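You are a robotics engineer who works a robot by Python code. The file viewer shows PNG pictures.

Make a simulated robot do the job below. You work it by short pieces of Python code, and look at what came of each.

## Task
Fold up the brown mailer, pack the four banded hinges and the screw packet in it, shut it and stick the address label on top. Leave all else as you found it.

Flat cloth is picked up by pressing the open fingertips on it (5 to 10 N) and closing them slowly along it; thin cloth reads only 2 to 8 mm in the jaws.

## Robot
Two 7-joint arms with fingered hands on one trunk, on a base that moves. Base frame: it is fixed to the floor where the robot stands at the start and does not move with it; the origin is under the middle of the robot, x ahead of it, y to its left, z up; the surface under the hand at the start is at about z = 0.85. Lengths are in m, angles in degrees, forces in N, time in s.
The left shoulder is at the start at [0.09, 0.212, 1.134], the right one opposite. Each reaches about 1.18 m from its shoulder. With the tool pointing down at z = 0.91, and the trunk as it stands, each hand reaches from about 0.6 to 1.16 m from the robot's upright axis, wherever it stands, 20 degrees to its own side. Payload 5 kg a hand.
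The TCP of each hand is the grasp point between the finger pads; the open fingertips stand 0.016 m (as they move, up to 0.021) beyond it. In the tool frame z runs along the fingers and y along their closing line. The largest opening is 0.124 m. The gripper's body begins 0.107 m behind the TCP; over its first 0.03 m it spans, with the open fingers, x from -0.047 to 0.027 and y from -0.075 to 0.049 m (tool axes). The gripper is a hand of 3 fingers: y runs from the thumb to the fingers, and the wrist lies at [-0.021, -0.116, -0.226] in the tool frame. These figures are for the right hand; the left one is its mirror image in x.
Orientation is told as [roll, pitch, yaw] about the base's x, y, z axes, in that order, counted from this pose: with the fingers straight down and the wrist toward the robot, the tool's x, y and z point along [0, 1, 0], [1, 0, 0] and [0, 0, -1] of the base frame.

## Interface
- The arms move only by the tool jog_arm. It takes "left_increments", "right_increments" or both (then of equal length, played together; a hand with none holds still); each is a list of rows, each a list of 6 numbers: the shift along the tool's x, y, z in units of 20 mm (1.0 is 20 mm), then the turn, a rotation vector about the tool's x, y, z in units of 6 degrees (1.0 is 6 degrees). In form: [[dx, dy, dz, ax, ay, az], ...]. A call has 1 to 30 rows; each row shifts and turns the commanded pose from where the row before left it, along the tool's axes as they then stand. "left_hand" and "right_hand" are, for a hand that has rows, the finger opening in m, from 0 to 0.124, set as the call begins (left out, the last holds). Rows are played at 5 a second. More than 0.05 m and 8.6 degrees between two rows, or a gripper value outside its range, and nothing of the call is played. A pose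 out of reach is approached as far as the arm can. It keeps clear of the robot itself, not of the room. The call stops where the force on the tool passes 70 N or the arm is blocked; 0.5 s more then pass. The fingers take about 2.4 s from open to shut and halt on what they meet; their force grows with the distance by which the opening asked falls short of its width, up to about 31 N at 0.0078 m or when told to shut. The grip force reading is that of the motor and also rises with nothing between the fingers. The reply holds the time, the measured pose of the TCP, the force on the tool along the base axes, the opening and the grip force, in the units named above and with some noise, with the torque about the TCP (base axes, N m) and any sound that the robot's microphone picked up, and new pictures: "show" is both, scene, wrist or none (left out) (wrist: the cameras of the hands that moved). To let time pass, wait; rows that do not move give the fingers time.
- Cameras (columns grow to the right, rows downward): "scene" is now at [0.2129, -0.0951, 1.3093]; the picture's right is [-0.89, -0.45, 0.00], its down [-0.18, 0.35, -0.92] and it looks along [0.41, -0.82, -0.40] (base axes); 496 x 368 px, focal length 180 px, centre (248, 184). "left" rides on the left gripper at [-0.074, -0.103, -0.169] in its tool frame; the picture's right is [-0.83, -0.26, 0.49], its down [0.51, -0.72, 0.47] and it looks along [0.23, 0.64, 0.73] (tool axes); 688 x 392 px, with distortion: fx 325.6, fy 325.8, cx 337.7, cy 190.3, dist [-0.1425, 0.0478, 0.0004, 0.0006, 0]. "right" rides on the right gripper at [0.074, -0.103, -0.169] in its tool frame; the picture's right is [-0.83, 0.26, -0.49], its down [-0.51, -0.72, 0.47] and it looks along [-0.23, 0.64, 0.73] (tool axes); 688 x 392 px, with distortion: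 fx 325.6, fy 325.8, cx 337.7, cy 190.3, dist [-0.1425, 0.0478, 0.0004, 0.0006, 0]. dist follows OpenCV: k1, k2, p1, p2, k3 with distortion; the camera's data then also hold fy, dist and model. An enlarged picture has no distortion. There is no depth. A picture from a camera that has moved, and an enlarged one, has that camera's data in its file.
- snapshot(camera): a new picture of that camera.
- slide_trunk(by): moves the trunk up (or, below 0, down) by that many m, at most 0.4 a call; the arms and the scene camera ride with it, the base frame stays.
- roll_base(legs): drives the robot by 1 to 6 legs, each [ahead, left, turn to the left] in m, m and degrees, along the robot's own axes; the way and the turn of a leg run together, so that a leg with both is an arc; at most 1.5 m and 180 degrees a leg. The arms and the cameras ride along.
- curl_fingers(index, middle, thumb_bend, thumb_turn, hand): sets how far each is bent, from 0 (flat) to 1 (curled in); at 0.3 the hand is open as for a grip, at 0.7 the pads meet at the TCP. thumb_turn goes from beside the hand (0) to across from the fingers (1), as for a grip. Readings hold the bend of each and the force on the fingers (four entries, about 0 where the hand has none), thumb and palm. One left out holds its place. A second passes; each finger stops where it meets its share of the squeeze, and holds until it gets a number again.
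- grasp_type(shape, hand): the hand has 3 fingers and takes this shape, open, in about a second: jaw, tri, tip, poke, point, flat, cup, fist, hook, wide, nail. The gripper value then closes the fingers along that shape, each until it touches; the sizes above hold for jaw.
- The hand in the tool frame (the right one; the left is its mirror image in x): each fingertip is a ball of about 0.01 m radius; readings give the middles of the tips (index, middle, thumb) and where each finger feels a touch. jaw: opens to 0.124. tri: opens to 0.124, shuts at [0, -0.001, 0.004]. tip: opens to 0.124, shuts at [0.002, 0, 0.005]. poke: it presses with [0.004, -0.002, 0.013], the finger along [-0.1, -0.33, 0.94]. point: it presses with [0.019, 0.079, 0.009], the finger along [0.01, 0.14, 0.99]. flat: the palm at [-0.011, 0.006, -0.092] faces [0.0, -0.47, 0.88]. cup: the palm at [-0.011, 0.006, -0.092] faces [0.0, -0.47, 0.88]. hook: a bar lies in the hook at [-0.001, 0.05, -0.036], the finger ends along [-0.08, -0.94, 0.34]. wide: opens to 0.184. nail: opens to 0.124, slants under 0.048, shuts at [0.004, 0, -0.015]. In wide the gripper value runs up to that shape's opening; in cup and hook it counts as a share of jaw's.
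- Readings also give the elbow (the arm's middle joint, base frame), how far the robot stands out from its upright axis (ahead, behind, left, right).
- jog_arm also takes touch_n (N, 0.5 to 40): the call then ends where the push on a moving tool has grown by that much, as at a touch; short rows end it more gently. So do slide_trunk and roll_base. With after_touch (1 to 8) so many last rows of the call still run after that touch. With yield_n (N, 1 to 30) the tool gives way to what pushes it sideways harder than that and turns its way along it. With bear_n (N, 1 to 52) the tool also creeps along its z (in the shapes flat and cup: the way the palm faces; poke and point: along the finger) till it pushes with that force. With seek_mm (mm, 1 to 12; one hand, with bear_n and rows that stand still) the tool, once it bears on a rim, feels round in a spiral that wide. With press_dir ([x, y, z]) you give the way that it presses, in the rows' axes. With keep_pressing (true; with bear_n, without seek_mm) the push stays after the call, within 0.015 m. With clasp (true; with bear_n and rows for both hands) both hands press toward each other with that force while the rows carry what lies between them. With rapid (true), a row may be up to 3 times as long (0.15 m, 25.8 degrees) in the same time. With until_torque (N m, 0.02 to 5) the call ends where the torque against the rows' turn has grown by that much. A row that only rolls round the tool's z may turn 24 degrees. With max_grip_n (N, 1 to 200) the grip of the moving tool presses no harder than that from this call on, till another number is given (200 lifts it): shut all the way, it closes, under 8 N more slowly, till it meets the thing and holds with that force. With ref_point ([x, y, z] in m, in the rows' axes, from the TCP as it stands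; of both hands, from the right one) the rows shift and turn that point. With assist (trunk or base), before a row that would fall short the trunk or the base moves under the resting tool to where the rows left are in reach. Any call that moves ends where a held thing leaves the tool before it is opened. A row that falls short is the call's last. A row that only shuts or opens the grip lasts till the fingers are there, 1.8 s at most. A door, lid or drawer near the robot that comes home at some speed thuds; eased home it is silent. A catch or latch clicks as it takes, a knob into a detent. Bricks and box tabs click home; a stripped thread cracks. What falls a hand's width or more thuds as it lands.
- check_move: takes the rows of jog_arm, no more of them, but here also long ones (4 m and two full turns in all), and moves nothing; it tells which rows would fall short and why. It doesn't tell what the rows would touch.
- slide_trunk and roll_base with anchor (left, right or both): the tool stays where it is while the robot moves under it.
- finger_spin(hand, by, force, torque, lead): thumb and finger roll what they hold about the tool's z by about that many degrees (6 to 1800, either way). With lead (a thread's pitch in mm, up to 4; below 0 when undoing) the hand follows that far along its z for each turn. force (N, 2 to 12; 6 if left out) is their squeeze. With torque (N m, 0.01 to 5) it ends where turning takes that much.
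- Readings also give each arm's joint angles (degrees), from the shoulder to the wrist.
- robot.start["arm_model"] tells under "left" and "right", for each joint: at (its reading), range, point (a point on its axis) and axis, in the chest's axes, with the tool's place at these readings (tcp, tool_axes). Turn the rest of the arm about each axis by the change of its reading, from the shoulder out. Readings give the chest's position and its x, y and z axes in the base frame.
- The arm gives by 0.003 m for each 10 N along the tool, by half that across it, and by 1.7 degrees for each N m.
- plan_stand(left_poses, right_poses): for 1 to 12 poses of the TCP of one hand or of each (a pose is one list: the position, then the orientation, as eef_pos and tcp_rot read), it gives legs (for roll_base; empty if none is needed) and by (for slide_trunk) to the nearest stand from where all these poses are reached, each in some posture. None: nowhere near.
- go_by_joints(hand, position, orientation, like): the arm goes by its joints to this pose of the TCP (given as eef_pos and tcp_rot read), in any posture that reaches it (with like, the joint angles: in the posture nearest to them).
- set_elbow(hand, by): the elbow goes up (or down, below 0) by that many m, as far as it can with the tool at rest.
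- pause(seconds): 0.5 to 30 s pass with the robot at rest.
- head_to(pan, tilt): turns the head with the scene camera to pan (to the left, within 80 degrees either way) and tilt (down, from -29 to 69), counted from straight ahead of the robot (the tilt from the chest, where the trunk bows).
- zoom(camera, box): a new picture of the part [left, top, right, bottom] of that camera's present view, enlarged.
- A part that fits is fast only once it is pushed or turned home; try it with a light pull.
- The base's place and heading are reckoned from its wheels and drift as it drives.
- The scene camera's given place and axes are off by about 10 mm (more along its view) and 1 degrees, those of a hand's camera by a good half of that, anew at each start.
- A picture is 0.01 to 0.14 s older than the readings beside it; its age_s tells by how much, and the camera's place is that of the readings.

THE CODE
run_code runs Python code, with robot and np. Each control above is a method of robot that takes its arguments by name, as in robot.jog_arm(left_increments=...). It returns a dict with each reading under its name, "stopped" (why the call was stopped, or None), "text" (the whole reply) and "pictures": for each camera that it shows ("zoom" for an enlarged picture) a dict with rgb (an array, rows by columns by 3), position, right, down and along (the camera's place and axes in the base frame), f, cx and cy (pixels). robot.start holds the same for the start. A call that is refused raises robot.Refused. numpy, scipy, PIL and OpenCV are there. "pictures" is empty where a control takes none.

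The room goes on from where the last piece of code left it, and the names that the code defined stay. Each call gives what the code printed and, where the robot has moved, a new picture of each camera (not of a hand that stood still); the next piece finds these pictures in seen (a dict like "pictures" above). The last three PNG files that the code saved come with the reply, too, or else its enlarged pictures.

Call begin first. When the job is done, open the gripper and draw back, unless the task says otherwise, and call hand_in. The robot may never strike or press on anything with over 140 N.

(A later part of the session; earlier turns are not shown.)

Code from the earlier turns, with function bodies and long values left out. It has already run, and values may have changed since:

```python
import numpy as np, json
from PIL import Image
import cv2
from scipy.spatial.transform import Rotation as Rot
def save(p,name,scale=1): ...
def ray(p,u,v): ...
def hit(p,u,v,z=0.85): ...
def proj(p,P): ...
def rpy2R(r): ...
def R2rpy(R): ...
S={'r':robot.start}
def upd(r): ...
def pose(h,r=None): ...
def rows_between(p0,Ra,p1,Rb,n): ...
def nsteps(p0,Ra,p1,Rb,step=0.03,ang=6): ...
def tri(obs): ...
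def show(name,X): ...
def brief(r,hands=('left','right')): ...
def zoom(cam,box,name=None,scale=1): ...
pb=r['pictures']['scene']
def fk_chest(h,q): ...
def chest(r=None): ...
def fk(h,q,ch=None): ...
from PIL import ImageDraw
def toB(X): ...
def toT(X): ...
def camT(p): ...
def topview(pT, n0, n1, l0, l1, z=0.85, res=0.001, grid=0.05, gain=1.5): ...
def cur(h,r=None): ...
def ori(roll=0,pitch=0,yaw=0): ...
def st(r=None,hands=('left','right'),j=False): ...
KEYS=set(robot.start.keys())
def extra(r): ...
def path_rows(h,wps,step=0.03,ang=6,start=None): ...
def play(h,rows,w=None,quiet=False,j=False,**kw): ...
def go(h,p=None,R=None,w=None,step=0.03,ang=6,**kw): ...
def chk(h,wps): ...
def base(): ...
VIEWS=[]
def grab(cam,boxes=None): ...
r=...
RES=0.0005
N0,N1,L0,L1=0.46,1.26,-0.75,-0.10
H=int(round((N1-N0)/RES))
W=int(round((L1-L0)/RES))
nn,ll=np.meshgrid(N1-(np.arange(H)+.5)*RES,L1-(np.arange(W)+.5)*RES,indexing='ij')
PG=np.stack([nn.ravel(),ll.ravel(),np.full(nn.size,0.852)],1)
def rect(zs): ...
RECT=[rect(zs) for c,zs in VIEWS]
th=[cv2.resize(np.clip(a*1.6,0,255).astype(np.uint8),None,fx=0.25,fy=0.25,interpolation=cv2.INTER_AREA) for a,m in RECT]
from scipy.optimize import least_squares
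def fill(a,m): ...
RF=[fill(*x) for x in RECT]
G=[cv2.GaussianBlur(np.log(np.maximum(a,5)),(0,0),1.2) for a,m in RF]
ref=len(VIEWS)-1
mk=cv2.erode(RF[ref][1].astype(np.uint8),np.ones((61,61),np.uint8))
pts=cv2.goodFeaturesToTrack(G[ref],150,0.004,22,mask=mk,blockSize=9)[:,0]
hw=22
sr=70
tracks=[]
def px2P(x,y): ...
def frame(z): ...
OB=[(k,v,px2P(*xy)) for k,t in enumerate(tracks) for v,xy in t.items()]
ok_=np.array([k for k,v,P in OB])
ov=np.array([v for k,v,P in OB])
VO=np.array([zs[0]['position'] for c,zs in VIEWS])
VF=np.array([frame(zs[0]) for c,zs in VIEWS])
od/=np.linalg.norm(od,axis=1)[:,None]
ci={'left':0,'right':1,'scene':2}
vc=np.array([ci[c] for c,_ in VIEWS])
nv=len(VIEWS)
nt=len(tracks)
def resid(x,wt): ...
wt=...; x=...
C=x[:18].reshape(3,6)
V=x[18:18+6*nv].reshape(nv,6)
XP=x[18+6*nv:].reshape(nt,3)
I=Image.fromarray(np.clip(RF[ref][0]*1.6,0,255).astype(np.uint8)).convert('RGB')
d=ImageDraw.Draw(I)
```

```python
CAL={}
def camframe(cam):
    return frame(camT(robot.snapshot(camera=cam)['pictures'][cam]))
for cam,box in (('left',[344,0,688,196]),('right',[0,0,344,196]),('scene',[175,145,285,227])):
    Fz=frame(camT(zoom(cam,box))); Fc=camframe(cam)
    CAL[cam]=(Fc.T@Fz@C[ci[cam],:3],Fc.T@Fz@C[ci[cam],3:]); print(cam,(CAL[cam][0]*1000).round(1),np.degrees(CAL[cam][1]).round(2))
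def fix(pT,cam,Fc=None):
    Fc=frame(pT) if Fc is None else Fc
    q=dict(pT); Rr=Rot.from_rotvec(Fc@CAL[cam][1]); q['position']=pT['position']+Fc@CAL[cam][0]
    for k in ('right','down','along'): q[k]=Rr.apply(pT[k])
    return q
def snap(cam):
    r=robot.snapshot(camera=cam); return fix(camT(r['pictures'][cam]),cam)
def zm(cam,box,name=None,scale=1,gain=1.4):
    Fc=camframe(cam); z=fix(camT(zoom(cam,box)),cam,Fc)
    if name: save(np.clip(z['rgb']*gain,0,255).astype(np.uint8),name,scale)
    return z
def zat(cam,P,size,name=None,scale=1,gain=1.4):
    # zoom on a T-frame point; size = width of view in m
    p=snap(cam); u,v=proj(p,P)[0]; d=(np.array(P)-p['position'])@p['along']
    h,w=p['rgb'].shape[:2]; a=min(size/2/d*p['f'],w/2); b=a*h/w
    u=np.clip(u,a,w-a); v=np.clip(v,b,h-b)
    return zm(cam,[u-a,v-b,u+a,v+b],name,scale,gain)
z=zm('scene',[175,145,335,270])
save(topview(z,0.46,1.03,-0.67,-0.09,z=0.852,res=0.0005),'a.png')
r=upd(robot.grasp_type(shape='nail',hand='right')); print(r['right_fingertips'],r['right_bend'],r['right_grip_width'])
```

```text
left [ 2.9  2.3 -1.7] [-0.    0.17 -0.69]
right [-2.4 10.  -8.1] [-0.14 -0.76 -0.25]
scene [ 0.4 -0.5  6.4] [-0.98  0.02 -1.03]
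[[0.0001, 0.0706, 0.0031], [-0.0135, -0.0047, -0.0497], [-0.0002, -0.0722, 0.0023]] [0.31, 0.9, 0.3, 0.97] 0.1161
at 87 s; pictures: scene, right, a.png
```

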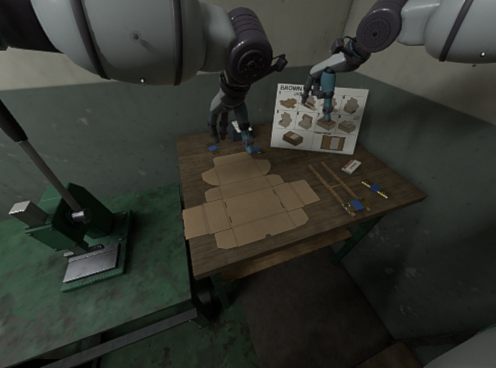

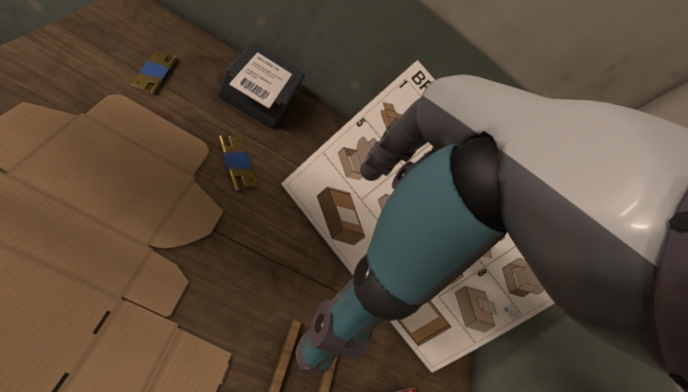

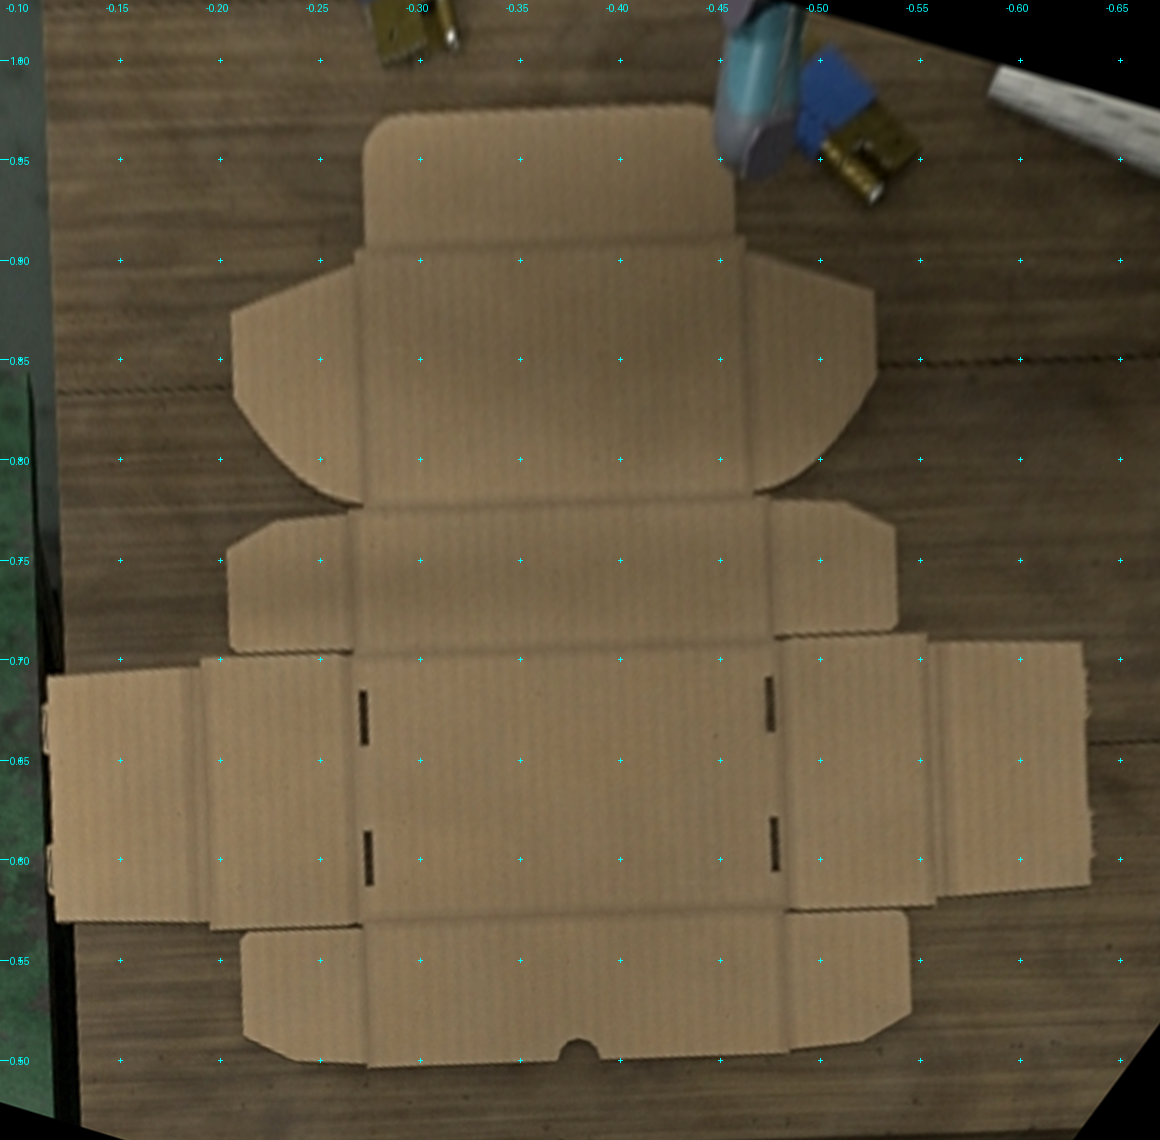

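```python
r=go('left',[0.70,-0.15,1.15],ori(0,0,0),j=True)
r=go('right',[0.66,-0.50,1.12],ori(0,0,70),w=0.04,j=True)
r=upd(robot.head_to(pan=-28,tilt=25))
ims=[]
def still(h,n=2,w=None,**kw): return play(h,[[0]*6]*n,w,quiet=True,**kw)
for shape,w in (('nail',0.048),('nail',0.02),('point',None),('poke',None),('jaw',0.01),('flat',None)):
    r=upd(robot.grasp_type(shape=shape,hand='right'))
    if w is not None: r=still('right',10,w)
    print(shape,w,r['right_fingertips'],r['right_bend'],r['right_grip_width'])
    p,R=cur('right'); z=zat('scene',p+[0,0,0.07],0.36,gain=1); ims.append(np.clip(z['rgb']*1.5,0,255).astype(np.uint8))
save(np.vstack([np.hstack(ims[:3]),np.hstack(ims[3:])]),'a.png',1.1)
```

```text
t=91.3
  l p=[0.7001, -0.1508, 1.1533] rpy=[0.3, 0.2, -0.0] F=[-0.1, -0.1, -0.1] w=0.1236 gf=0.1 el=[0.45, 0.29, 1.43] j=[142.0, 38.0, -105.0, 119.0, 72.0, -76.0, 84.0] ff=[0.0, 0.1, 0.0, 0.0, 0.0, 0.1]
t=94.5
  r p=[0.6622, -0.4967, 1.1234] rpy=[-0.0, 0.1, 69.7] F=[-0.6, 0.2, -0.1] w=0.0402 gf=0.1 el=[0.26, -0.84, 1.38] j=[-21.0, 112.0, 48.0, 109.0, 129.0, -56.0, -44.0] ff=[0.1, 0.0, 0.0, 0.0, 0.0, 0.0]
   > left_mean force: [0.03, -0.15, -0.14]
   > right_mean force: [-0.07, -0.1, 0.08]
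nail 0.048 [[0.0028, 0.0348, -0.0138], [-0.0127, -0.0041, -0.0569], [0.003, -0.0355, -0.0162]] [0.64, 0.93, 0.44, 1.0] 0.0484
   > left_mean force: [-0.03, -0.01, -0.06]
   > right_mean force: [-0.12, -0.18, 0.05]
nail 0.02 [[0.0052, 0.02, -0.0131], [-0.0127, -0.0041, -0.0569], [0.0031, -0.021, -0.0173]] [0.72, 0.93, 0.5, 1.0] 0.0179
point None [[0.018, 0.0778, -0.0008], [-0.0141, -0.0092, -0.0676], [0.0235, 0.0392, -0.033]] [0.28, 0.99, 0.99, 0.64] 0.1191
poke None [[0.0042, 0.0045, 0.0052], [-0.013, -0.0044, -0.0556], [0.0179, -0.0004, -0.0429]] [0.7, 0.92, 1.0, 0.9] 0.0
   > left_mean force: [-0.03, 0.0, 0.03]
   > right_mean force: [-0.12, -0.03, -0.08]
jaw 0.01 [[0.0091, 0.015, 0.0047], [-0.0154, 0.0141, 0.0051], [-0.0001, -0.0155, 0.0045]] [0.67, 0.67, 0.68, 1.0] 0.008
flat None [[0.0162, 0.1186, -0.0283], [-0.015, 0.1218, -0.0147], [0.0549, 0.0662, -0.0557]] [0.0, 0.05, 0.32, 0.11] 0.0002
at 114 s; pictures: scene, right, left, a.png
```

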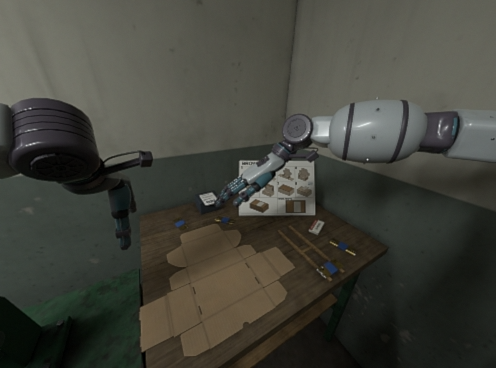

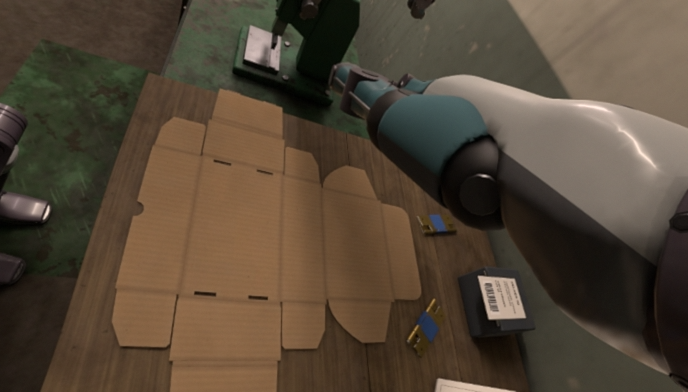

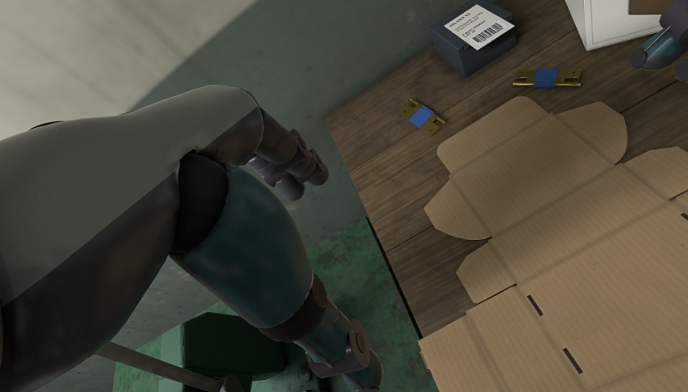

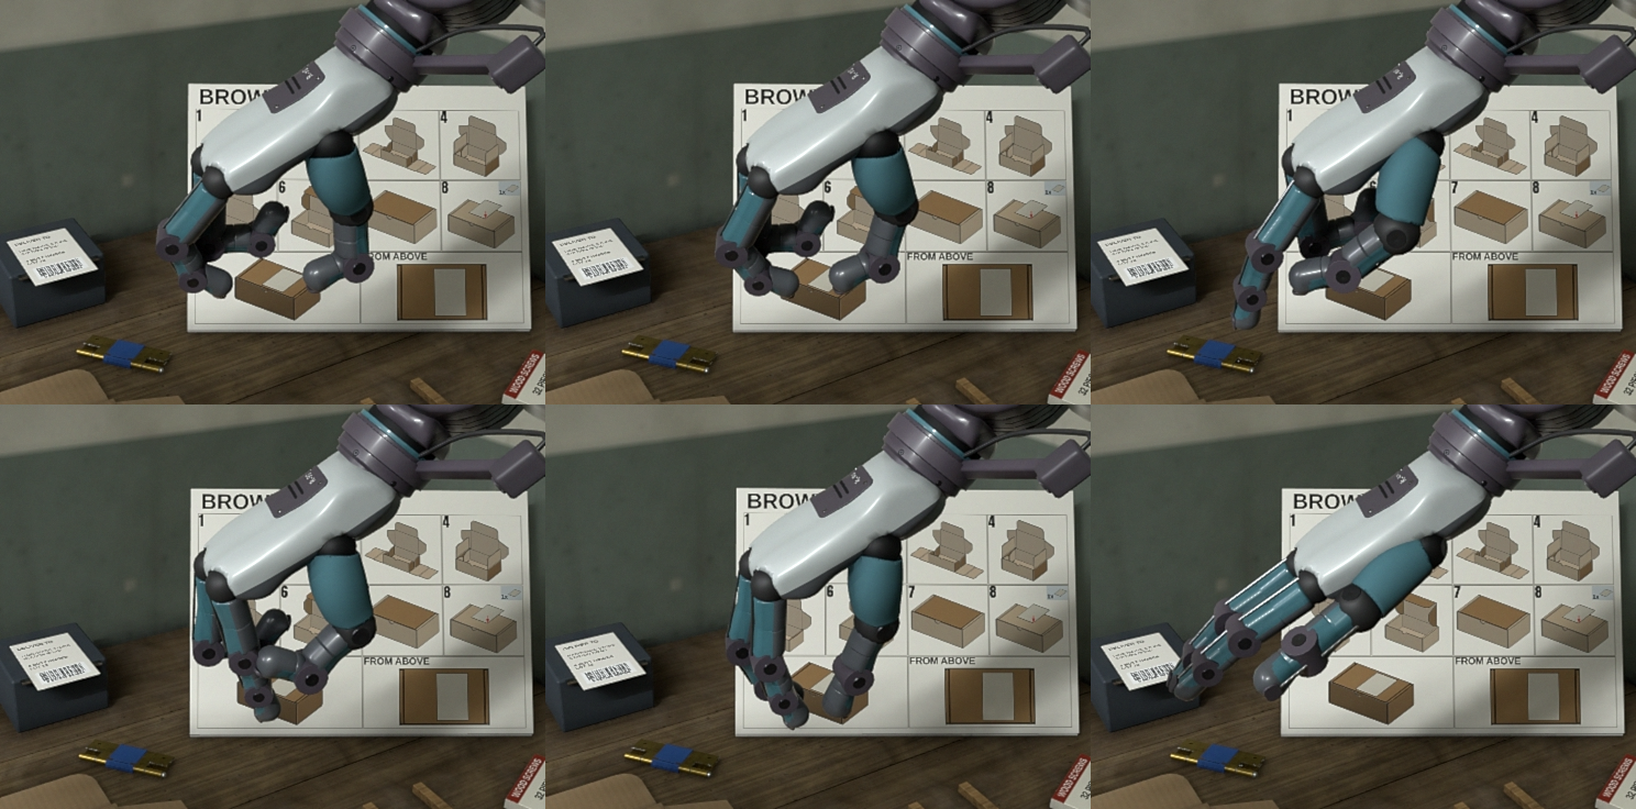

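```python
r=upd(robot.grasp_type(shape='nail',hand='right')); r=still('right',10,0.046)
# look from left wrist camera side-on
r=go('right',[0.72,-0.42,1.10],ori(0,0,50),j=True)
r=go('left',[0.62,-0.20,1.02],ori(0,-20,-30),j=True)
p,R=cur('right')
z=zat('scene',p+[0,0,0.015],0.14,'a.png',2)
z2=zat('left',p+[0,0,0.015],0.14,'b.png',1.5)
print(r['right_fingertips'])
```

```text
> left_mean force: [0.07, 0.11, 0.1]
   > right_mean force: [-0.06, -0.09, 0.13]
t=120.3
  r p=[0.7189, -0.4211, 1.0992] rpy=[-0.2, -0.2, 50.4] F=[0.2, 0.6, 0.6] w=0.0459 gf=0.1 el=[0.32, -0.79, 1.44] j=[-20.0, 124.0, 42.0, 111.0, 117.0, -37.0, -13.0] ff=[0.0, 0.0, 0.1, 0.0, 0.0, 0.1]
t=122.7
  l p=[0.621, -0.1979, 1.0203] rpy=[-0.1, -20.2, -29.7] F=[0.2, -0.5, 0.5] w=0.1236 gf=0.1 el=[0.45, 0.34, 1.31] j=[128.0, 46.0, -112.0, 138.0, 24.0, -58.0, 88.0] ff=[0.1, 0.0, 0.0, 0.0, 0.0, 0.0]
[[0.003, 0.0328, -0.0139], [-0.0136, -0.0038, -0.0569], [0.0031, -0.0341, -0.0171]]
at 123 s; pictures: scene, right, left, a.png, b.png
```

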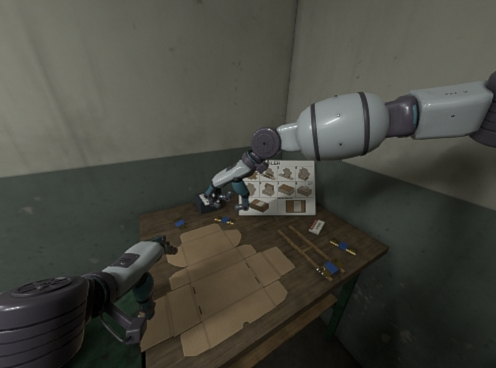

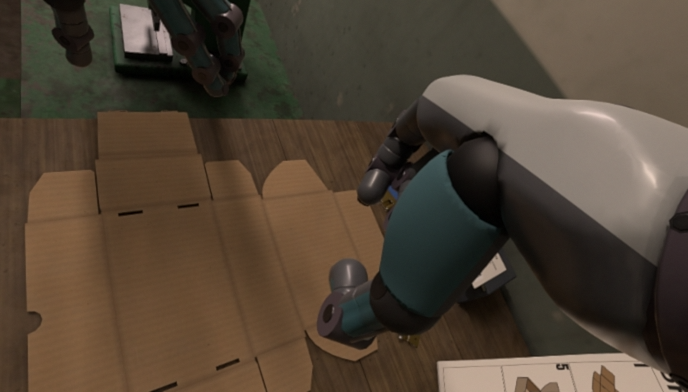

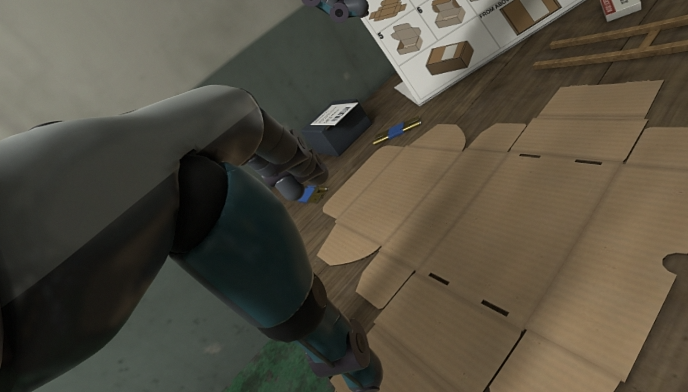

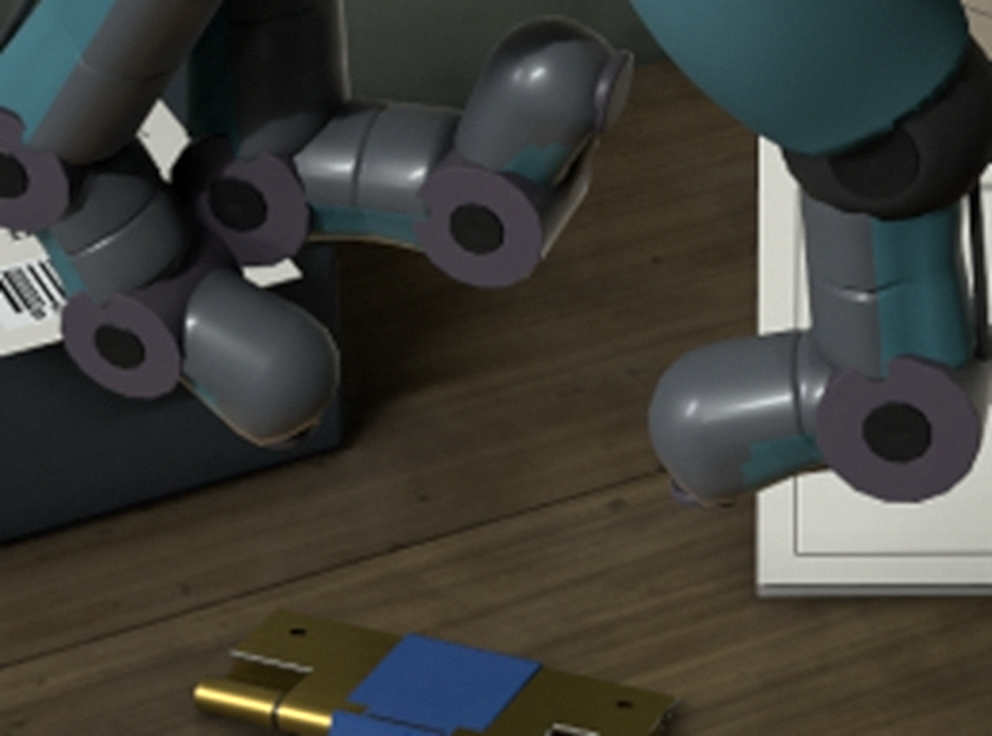

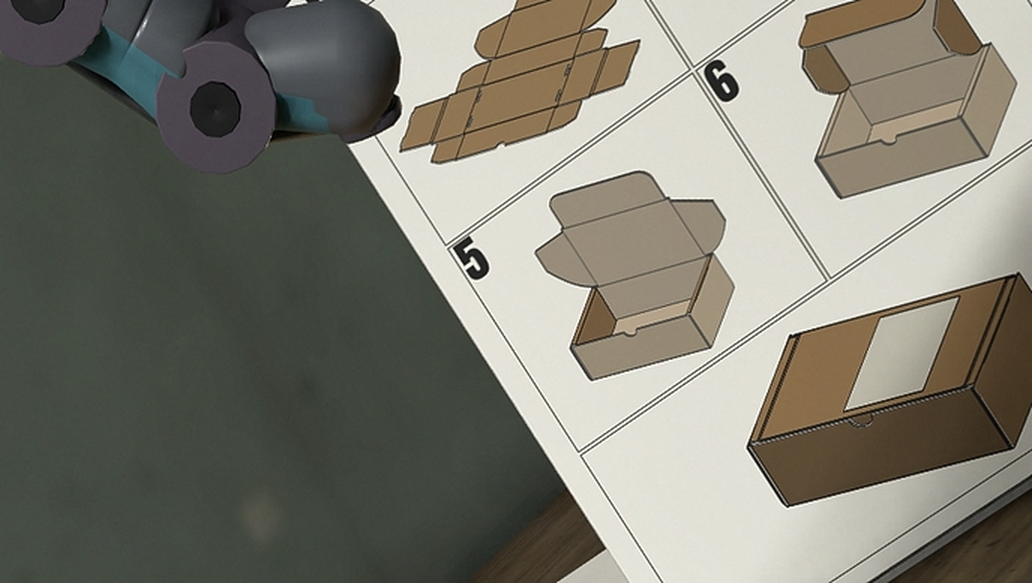

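```python
Z0=0.8492
BOX=[0.6395,-0.3748,1.9]
def bx(u,v,z=0.0):
    a=np.radians(BOX[2]); return np.array([BOX[0]+u*np.cos(a)-v*np.sin(a),BOX[1]+u*np.sin(a)+v*np.cos(a),Z0+z])
def ub(X):
    X=np.asarray(X,float); a=np.radians(BOX[2]); d=X[...,:2]-BOX[:2]
    return np.stack([d[...,0]*np.cos(a)+d[...,1]*np.sin(a),-d[...,0]*np.sin(a)+d[...,1]*np.cos(a),X[...,2]-Z0],-1)
def bo(roll=0,pitch=0,yaw=0): return ori(roll,pitch,yaw+BOX[2])
FI={'index':0,'middle':1,'thumb':2}
def tipT(h,f='index',r=None): return np.array((r or S['r'])[h+'_fingertips'][FI[f]])
def tipW(h,f='index',r=None):
    p,R=cur(h,r); return p+R@tipT(h,f,r)
def tips(h): print('  ',h,'tips(box mm):',[(ub(tipW(h,f))*1000).round(1).tolist() for f in FI],'ff',S['r'][h+'_finger forces'],'bend',S['r'][h+'_bend'])
def extra(r):
    for ln in r['text'].split('\n'):
        k=ln.split(':')[0]
        if k not in KEYS and 'joints allow a turn' not in ln and 'mean force' not in ln and ln.strip(): print('   >',ln)
def got(h,X,R,f='index',**kw):
    return go(h,np.array(X)-R@tipT(h,f),R,**kw)
r=go('right',[0.72,-0.60,1.02],ori(0,0,92),j=True)
r=upd(robot.grasp_type(shape='point',hand='left')); print(r['left_fingertips'])
RL=bo(0,0,-80)
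chk('left',[(bx(0.10,0.04,0.08)-RL@tipT('left'),RL),(bx(0.10,0.04,0.01)-RL@tipT('left'),RL)])
r=got('left',bx(0.10,0.04,0.06),RL,j=True)
r=upd(robot.head_to(pan=-18,tilt=45))
```

```text
t=124.8
  r p=[0.7212, -0.6024, 1.0211] rpy=[0.2, -0.5, 92.3] F=[-0.4, 0.4, -0.1] w=0.0464 gf=0.1 el=[0.32, -0.82, 1.33] j=[-40.0, 117.0, 56.0, 86.0, 140.0, -71.0, -85.0] ff=[0.0, 0.0, 0.1, 0.0, 0.0, 0.0]
[[-0.0188, 0.0793, -0.0011], [0.0138, -0.009, -0.0656], [-0.0241, 0.0392, -0.0332]]
every row is in reach
t=131.3
  l p=[0.7394, -0.2506, 0.9076] rpy=[-0.3, 0.0, -78.2] F=[-0.8, -0.7, 0.3] w=0.0000 gf=0.1 el=[0.49, 0.23, 1.09] j=[91.0, 30.0, -72.0, 95.0, 82.0, -62.0, -20.0] ff=[0.0, 0.0, 0.0, 0.0, 0.0, 0.0]
at 132 s; pictures: scene, right, left
```

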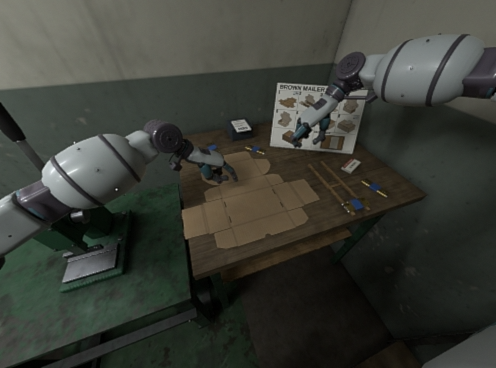

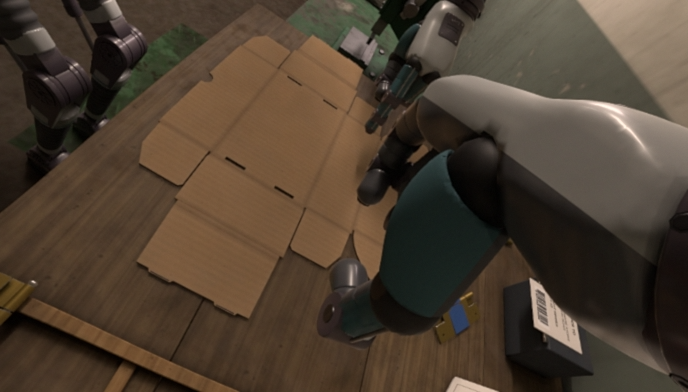

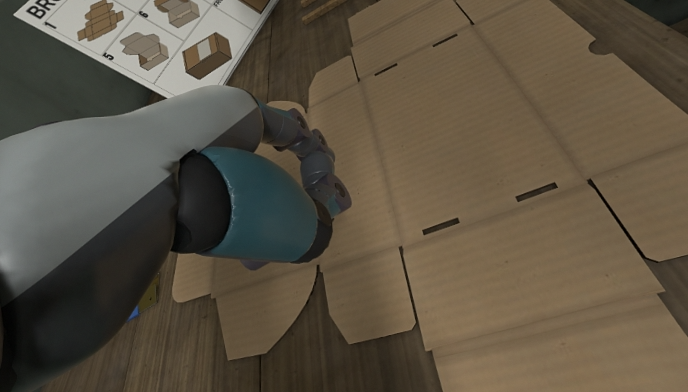

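```python
def segd(a,b,c,d):
    s=np.linspace(0,1,40)[:,None]; A=a+(b-a)*s; B=np.array(c)+(np.array(d)-c)*s
    return np.sqrt(((A[:,None]-B[None])**2).sum(-1).min())
def clear(r=None):
    r=r or S['r']; out={}
    pts=toT(fk('left',r['left_joint angles'],chest(r))[2]); 
    out['lever']=min(segd(pts[i],pts[k],[0.71,0.185,0.94],[0.777,0.179,1.282]) for i,k in((1,3),(3,5)))
    out['press']=min(segd(pts[i],pts[k],[0.66,0.25,0.8],[0.66,0.25,1.04]) for i,k in((1,3),(3,5)))
    pts=toT(fk('right',r['right_joint angles'],chest(r))[2])
    out['shelf']=min(segd(pts[1],pts[3],[0.04,l,0.8],[0.04,l,1.9]) for l in (-0.62,-0.7,-0.8,-0.9))
    return {k:round(float(v),3) for k,v in out.items()}
_st=st
def st(r=None,hands=('left','right'),j=False):
    _st(r,hands,j); c=clear(r)
    if j or min(c.values())<0.135: print('  clear',c)
X,e=tri([(camT(robot.start['pictures']['left']),374,297),(camT(pb),197,201)]); print('ram top',X,e)
print(clear())
r=got('left',bx(0.10,0.04,0.022),RL); tips('left')
r=got('left',bx(0.10,0.04,0.005),RL,step=0.002,touch_n=3); tips('left')
r=still('left',5,bear_n=10,keep_pressing=True); st(r,['left']); tips('left')
r=upd(robot.curl_fingers(hand='right',index=1,middle=1)); tips('right'); print(r['right_fingertips'])
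```

```text
ram top [0.69364102 0.24538355 1.03845364] [0.0054, 0.0054]
{'lever': 0.179, 'press': 0.161, 'shelf': 0.152}
t=133.4
  l p=[0.7404, -0.2511, 0.8691] rpy=[-0.3, -0.1, -78.2] F=[-0.6, -0.4, 0.2] w=0.0000 gf=0.0
   left tips(box mm): [[99.6, 39.6, 20.1], [118.0, 131.4, 88.9], [88.5, 80.1, 53.0]] ff [0.1, 0.0, 0.1, 0.1, 0.1, 0.1] bend [0.28, 1.0, 1.0, 0.86]
   > left_touch: [[-0.0192, 0.0773, 0.0068], -, -]
   > stopped in row 7 (left hand): the force on the tool changed by as much as was asked; the commanded pose now lies on the row's line, as far along as the tool got
t=135.2 STOP: stopped in row 7 (left hand): the force on the tool changed by as much as was asked; the commanded pose now lies on the row's line, as far along as the tool got
  l p=[0.7399, -0.2505, 0.861] rpy=[0.4, -0.2, -78.3] F=[-0.1, -0.7, 1.9] w=0.0000 gf=0.1
   left tips(box mm): [[98.9, 40.1, 11.9], [116.7, 131.9, 81.0], [87.5, 80.7, 44.7]] ff [2.1, 0.0, 0.1, 0.0, 0.0, 0.0] bend [0.28, 1.0, 1.0, 0.86]
   > left_still pressing with: 10
   > left_touch: [[-0.0221, 0.0814, 0.0074], -, -]
t=136.4
  l p=[0.7402, -0.2501, 0.8584] rpy=[0.2, -1.1, -78.1] F=[-0.4, 2.7, 8.5] w=0.1190 gf=0.0
   left tips(box mm): [[99.6, 41.3, 12.5], [117.0, 133.5, 78.2], [88.0, 81.6, 42.7]] ff [8.8, 0.0, 0.1, 0.1, 0.0, 0.0] bend [0.28, 1.0, 1.0, 0.86]
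   right tips(box mm): [[66.6, -244.6, 234.7], [86.7, -240.0, 242.2], [69.9, -264.7, 190.3]] ff [0.0, 0.0, 0.0, 0.0, 0.0, 0.0] bend [0.96, 1.0, 0.44, 1.0]
[[0.0065, -0.0139, -0.0614], [-0.0135, -0.0093, -0.069], [0.0031, -0.0341, -0.0171]]
at 138 s; pictures: scene, right, left
```

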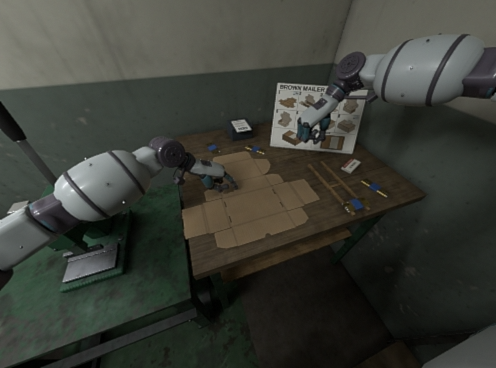

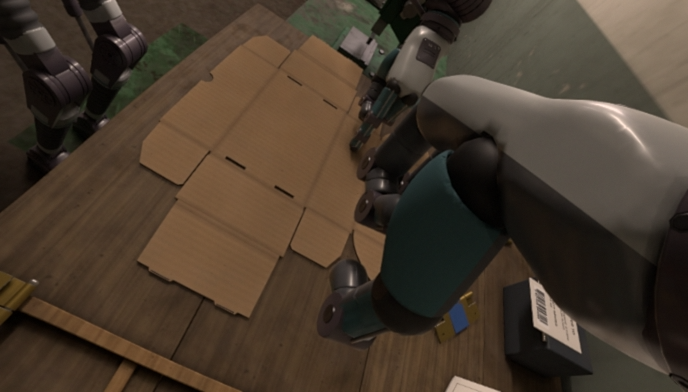

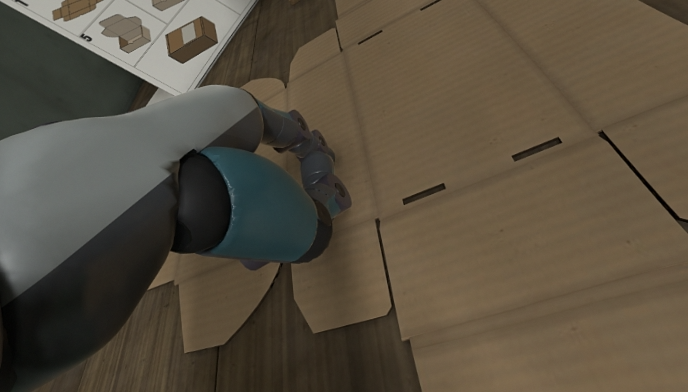

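```python
RR=bo(0,0,88)
r=got('right',bx(0.098,-0.19,0.05),RR,'thumb',j=True)
r=got('right',bx(0.098,-0.19,0.022),RR,'thumb'); tips('right')
r=got('right',bx(0.098,-0.19,0.004),RR,'thumb',step=0.0015,touch_n=2); tips('right')
z=zat('scene',bx(0.098,-0.17,0.01),0.15,'a.png',1.6)
z=zat('left',bx(0.098,-0.17,0.01),0.12,'b.png',1.3)
```

```text
> left_still pressing with: 10
   > left_touch: [[-0.0208, 0.0811, 0.0064], -, -]
t=140.1
  r p=[0.7487, -0.527, 0.8808] rpy=[0.2, 0.0, 90.0] F=[-0.9, 0.7, 0.2] w=0.0454 gf=0.1 el=[0.39, -0.78, 1.28] j=[-55.0, 125.0, 56.0, 84.0, 141.0, -56.0, -86.0] ff=[0.0, 0.1, 0.0, 0.0, 0.0, 0.0]
  clear {'lever': 0.178, 'press': 0.16, 'shelf': 0.177}
   > left_still pressing with: 10
   > left_touch: [[-0.0208, 0.0791, 0.0076], -, -]
t=140.8
  r p=[0.7432, -0.5266, 0.8543] rpy=[-0.2, -0.1, 89.9] F=[0.9, -0.3, 0.0] w=0.0454 gf=0.0
   right tips(box mm): [[89.0, -160.5, 75.2], [111.5, -165.0, 74.1], [95.3, -189.2, 22.1]] ff [0.0, 0.1, 0.1, 0.0, 0.1, 0.0] bend [1.0, 1.0, 0.44, 0.98]
   > left_still pressing with: 10
   > left_touch: [[-0.0214, 0.0814, 0.0069], -, -]
   > right_touch: [-, -, [0.009, -0.0283, -0.0063]]
   > stopped in row 10 (right hand): the force on the tool changed by as much as was asked; the commanded pose now lies on the row's line, as far along as the tool got
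t=143.3 STOP: stopped in row 10 (right hand): the force on the tool changed by as much as was asked; the commanded pose now lies on the row's line, as far along as the tool got
  r p=[0.7451, -0.5279, 0.8432] rpy=[-0.2, 0.2, 90.1] F=[-0.4, -0.5, 0.6] w=0.0449 gf=0.6
   right tips(box mm): [[90.8, -161.6, 64.1], [113.4, -166.0, 63.1], [96.1, -190.5, 11.1]] ff [0.0, 0.0, 0.0, 0.0, 0.8, 0.0] bend [1.0, 1.0, 0.44, 0.98]
at 143 s; pictures: scene, right, left, a.png, b.png
```

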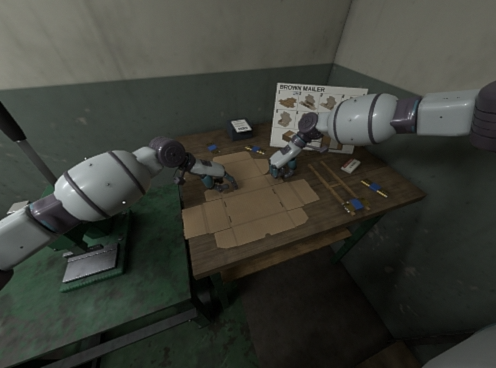

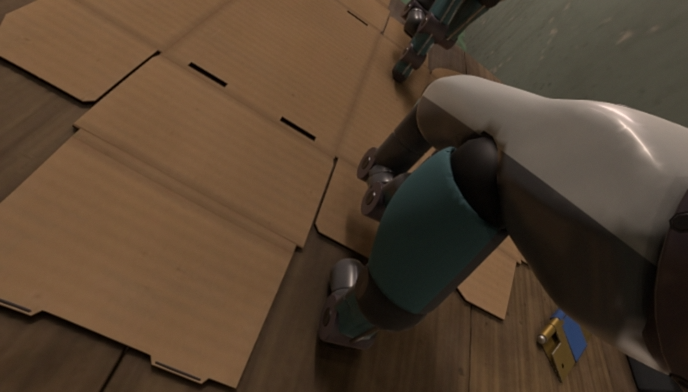

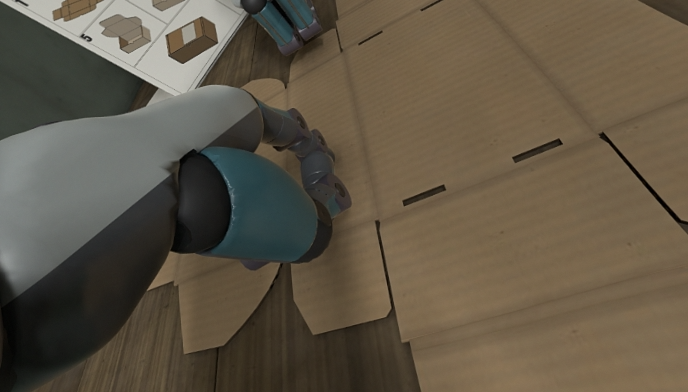

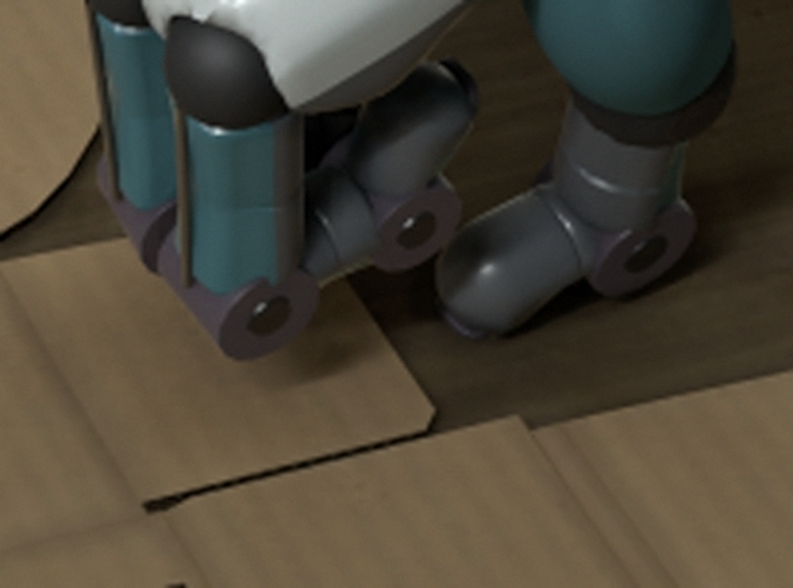

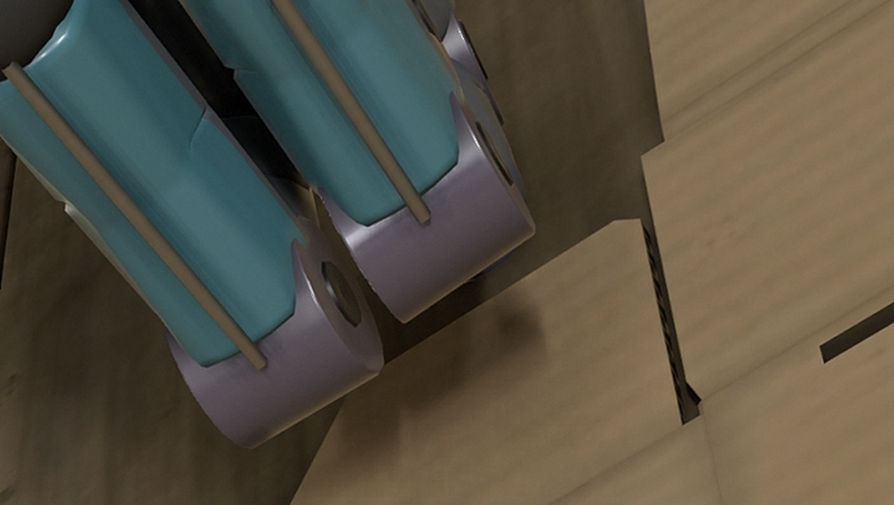

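```python
_extra=extra
def extra(r):
    for ln in r['text'].split('\n'):
        k=ln.split(':')[0]
        if k not in KEYS and 'joints allow a turn' not in ln and 'mean force' not in ln and 'still pressing' not in ln and '_touch' not in k and 'the force on the tool changed' not in ln and ln.strip(): print('   >',ln)
def bvec(du,dv,dz): return bx(du,dv,dz)-bx(0,0,0)
def rel(h,d,n=1,pad=0,**kw):
    R=cur(h)[1]; row=list(R.T@np.array(d)/n/0.02)+[0,0,0]
    return play(h,[row]*n+[[0]*6]*pad,**kw)
def FB(h,r=None):
    r=r or S['r']; F=toT(r.get(h+'_mean force',r[h+'_force'])); a=np.radians(BOX[2])
    return np.array([F[0]*np.cos(a)+F[1]*np.sin(a),-F[0]*np.sin(a)+F[1]*np.cos(a),F[2]])
def line(h,f):
    r=S['r']; print('  ',h[0],f,(ub(tipW(h,f))*1000).round(1).tolist(),'F',FB(h).round(1).tolist(),'ff',r[h+'_finger forces'],'touch',r.get(h+'_touch'),'STOP' if r['stopped'] else '')
r=still('right',4,bear_n=2); line('right','thumb')
for d in (0.010,0.003,0.003,0.003,0.003):
    r=rel('right',bvec(0,d,0),n=max(2,int(d/0.002)),pad=2,quiet=True,bear_n=2); line('right','thumb')
    if abs(FB('right')[1])>6: break
z=zat('scene',bx(0.098,-0.16,0.01),0.15,'a.png',1.6)
```

```text
r thumb [97.3, -190.8, 10.3] F [0.1, -0.0, 1.3] ff [0.1, 0.0, 0.0, 0.0, 1.3, 0.1] touch [None, None, [0.0081, -0.029, -0.0056]] 
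   r thumb [97.7, -181.3, 11.9] F [0.4, -1.0, 2.1] ff [0.0, 0.0, 0.0, 0.1, 1.1, 0.0] touch [None, None, [0.0076, -0.0282, -0.0061]] 
   r thumb [95.5, -177.0, 11.7] F [-0.1, -0.4, 2.2] ff [0.0, 0.0, 0.0, 0.0, 3.2, 0.1] touch [None, None, [0.008, -0.0292, -0.0066]] 
   r thumb [97.7, -175.6, 11.9] F [-0.2, -2.6, 2.2] ff [0.0, 0.0, 0.0, 0.0, 3.7, 0.0] touch [None, None, [0.0029, -0.0282, -0.0059]] 
   r thumb [96.8, -176.1, 12.4] F [-0.2, -5.9, 3.5] ff [0.0, 0.0, 0.0, 0.0, 7.8, 0.1] touch [None, None, [0.0002, -0.0272, -0.006]] 
   r thumb [97.8, -176.4, 12.1] F [0.0, -8.0, 2.6] ff [0.1, 0.1, 0.0, 0.1, 9.3, 0.0] touch [None, None, [0.0001, -0.0284, -0.0045]]
at 151 s; pictures: scene, right, a.png
```

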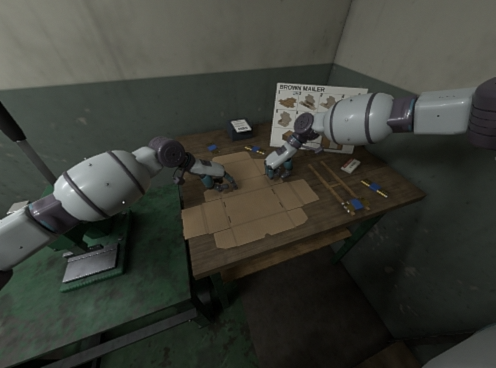

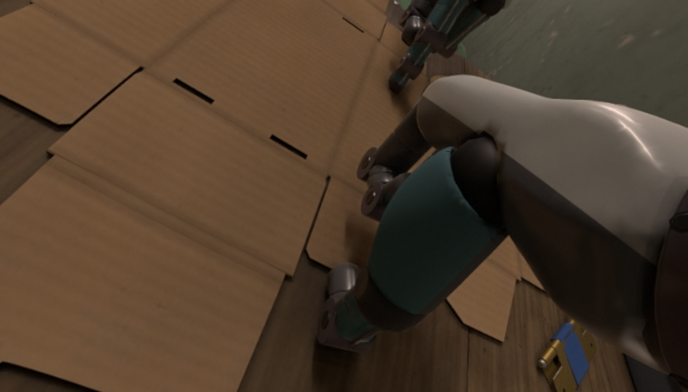

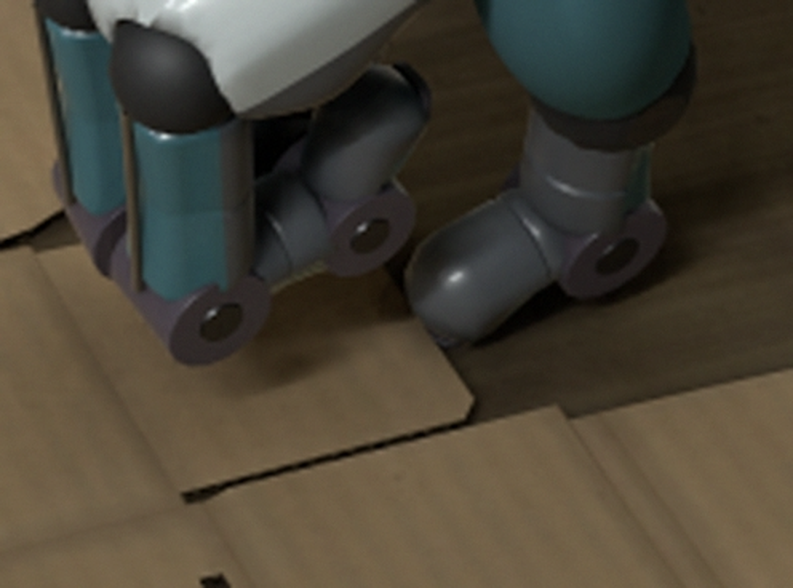

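```python
for dv,dz in ((0.0,0.003),(0.0003,0.003),(0.0006,0.004),(0.001,0.004)):
    r=rel('right',bvec(0,dv,dz),n=2,pad=3,quiet=True); line('right','thumb')
z=zat('scene',bx(0.098,-0.16,0.01),0.15,'a.png',1.6)
```

```text
r thumb [97.5, -174.5, 14.9] F [-0.4, -7.2, 0.1] ff [0.0, 0.0, 0.1, 0.1, 7.5, 0.1] touch [None, None, [-0.0027, -0.0284, -0.0052]] 
   r thumb [97.2, -174.7, 17.4] F [-0.3, -6.1, 0.1] ff [0.0, 0.0, 0.0, 0.0, 6.1, 0.0] touch [None, None, [-0.0027, -0.0285, -0.0051]] 
   r thumb [96.6, -173.4, 22.3] F [0.5, -7.5, 0.1] ff [0.0, 0.0, 0.0, 0.0, 6.5, 0.0] touch [None, None, [-0.004, -0.0292, -0.0054]] 
   r thumb [97.9, -173.4, 25.4] F [0.4, -7.7, 1.1] ff [0.0, 0.0, 0.0, 0.0, 7.9, 0.0] touch [None, None, [-0.0042, -0.0291, -0.005]]
at 155 s; pictures: scene, right, left, a.png
```

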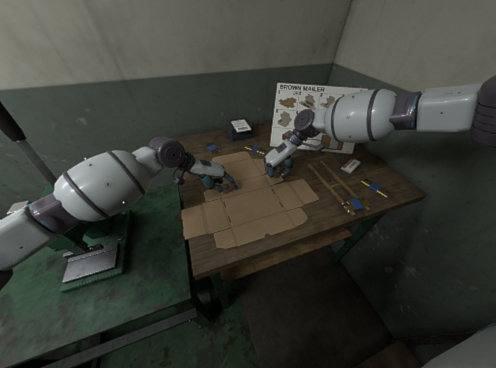

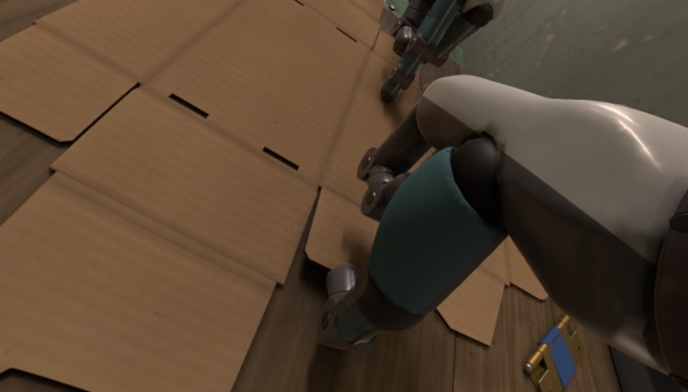

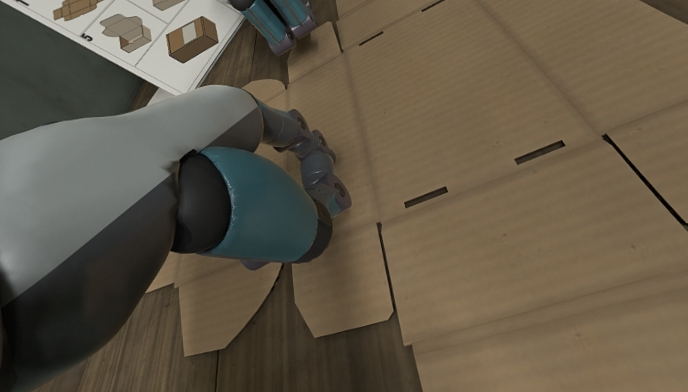

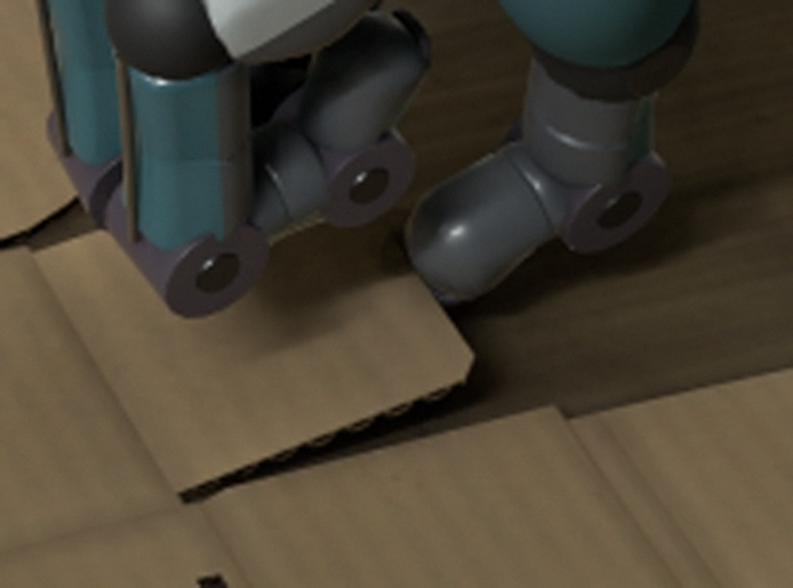

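```python
def relpath(h,pts,pad=0,**kw):
    # pts: list of box-frame points; plays their differences with fixed orientation
    R=cur(h)[1]; pts=np.array(pts,float); rows=[list(R.T@bvec(*d)/0.02)+[0,0,0] for d in np.diff(pts,axis=0)]
    return play(h,rows+[[0]*6]*pad,**kw)
def arcv(a,r): a=np.radians(a); return [0,-r*np.cos(a),r*np.sin(a)]
for a0,a1 in ((13,25),(25,35),(35,45)):
    r=relpath('right',[arcv(a,0.0615) for a in np.linspace(a0,a1,5)],pad=3,quiet=True); line('right','thumb')
z=zat('scene',bx(0.098,-0.15,0.02),0.18,'a.png',1.4)
r=rel('right',bvec(0,-0.025,0.01),n=4,pad=3,quiet=True); line('right','thumb')
z=zat('scene',bx(0.098,-0.15,0.02),0.18,'b.png',1.4)
```

```text
r thumb [97.8, -168.3, 36.0] F [0.8, -8.8, 2.5] ff [0.0, 0.0, 0.1, 0.0, 9.1, 0.0] touch [None, None, [-0.0041, -0.0288, -0.0054]] 
   r thumb [97.8, -160.5, 49.1] F [-0.8, -5.8, 3.1] ff [0.0, 0.0, 0.1, 0.0, 6.3, 0.0] touch [None, None, [-0.0031, -0.0284, -0.0057]] 
   r thumb [97.1, -151.8, 59.3] F [-0.8, -5.8, 4.7] ff [0.0, 0.0, 0.0, 0.1, 7.6, 0.0] touch [None, None, [0.0007, -0.0283, -0.0066]] 
   r thumb [96.9, -174.1, 67.3] F [-0.2, 0.4, 0.1] ff [0.1, 0.1, 0.1, 0.1, 0.1, 0.0] touch None
at 161 s; pictures: scene, right, a.png, b.png
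```

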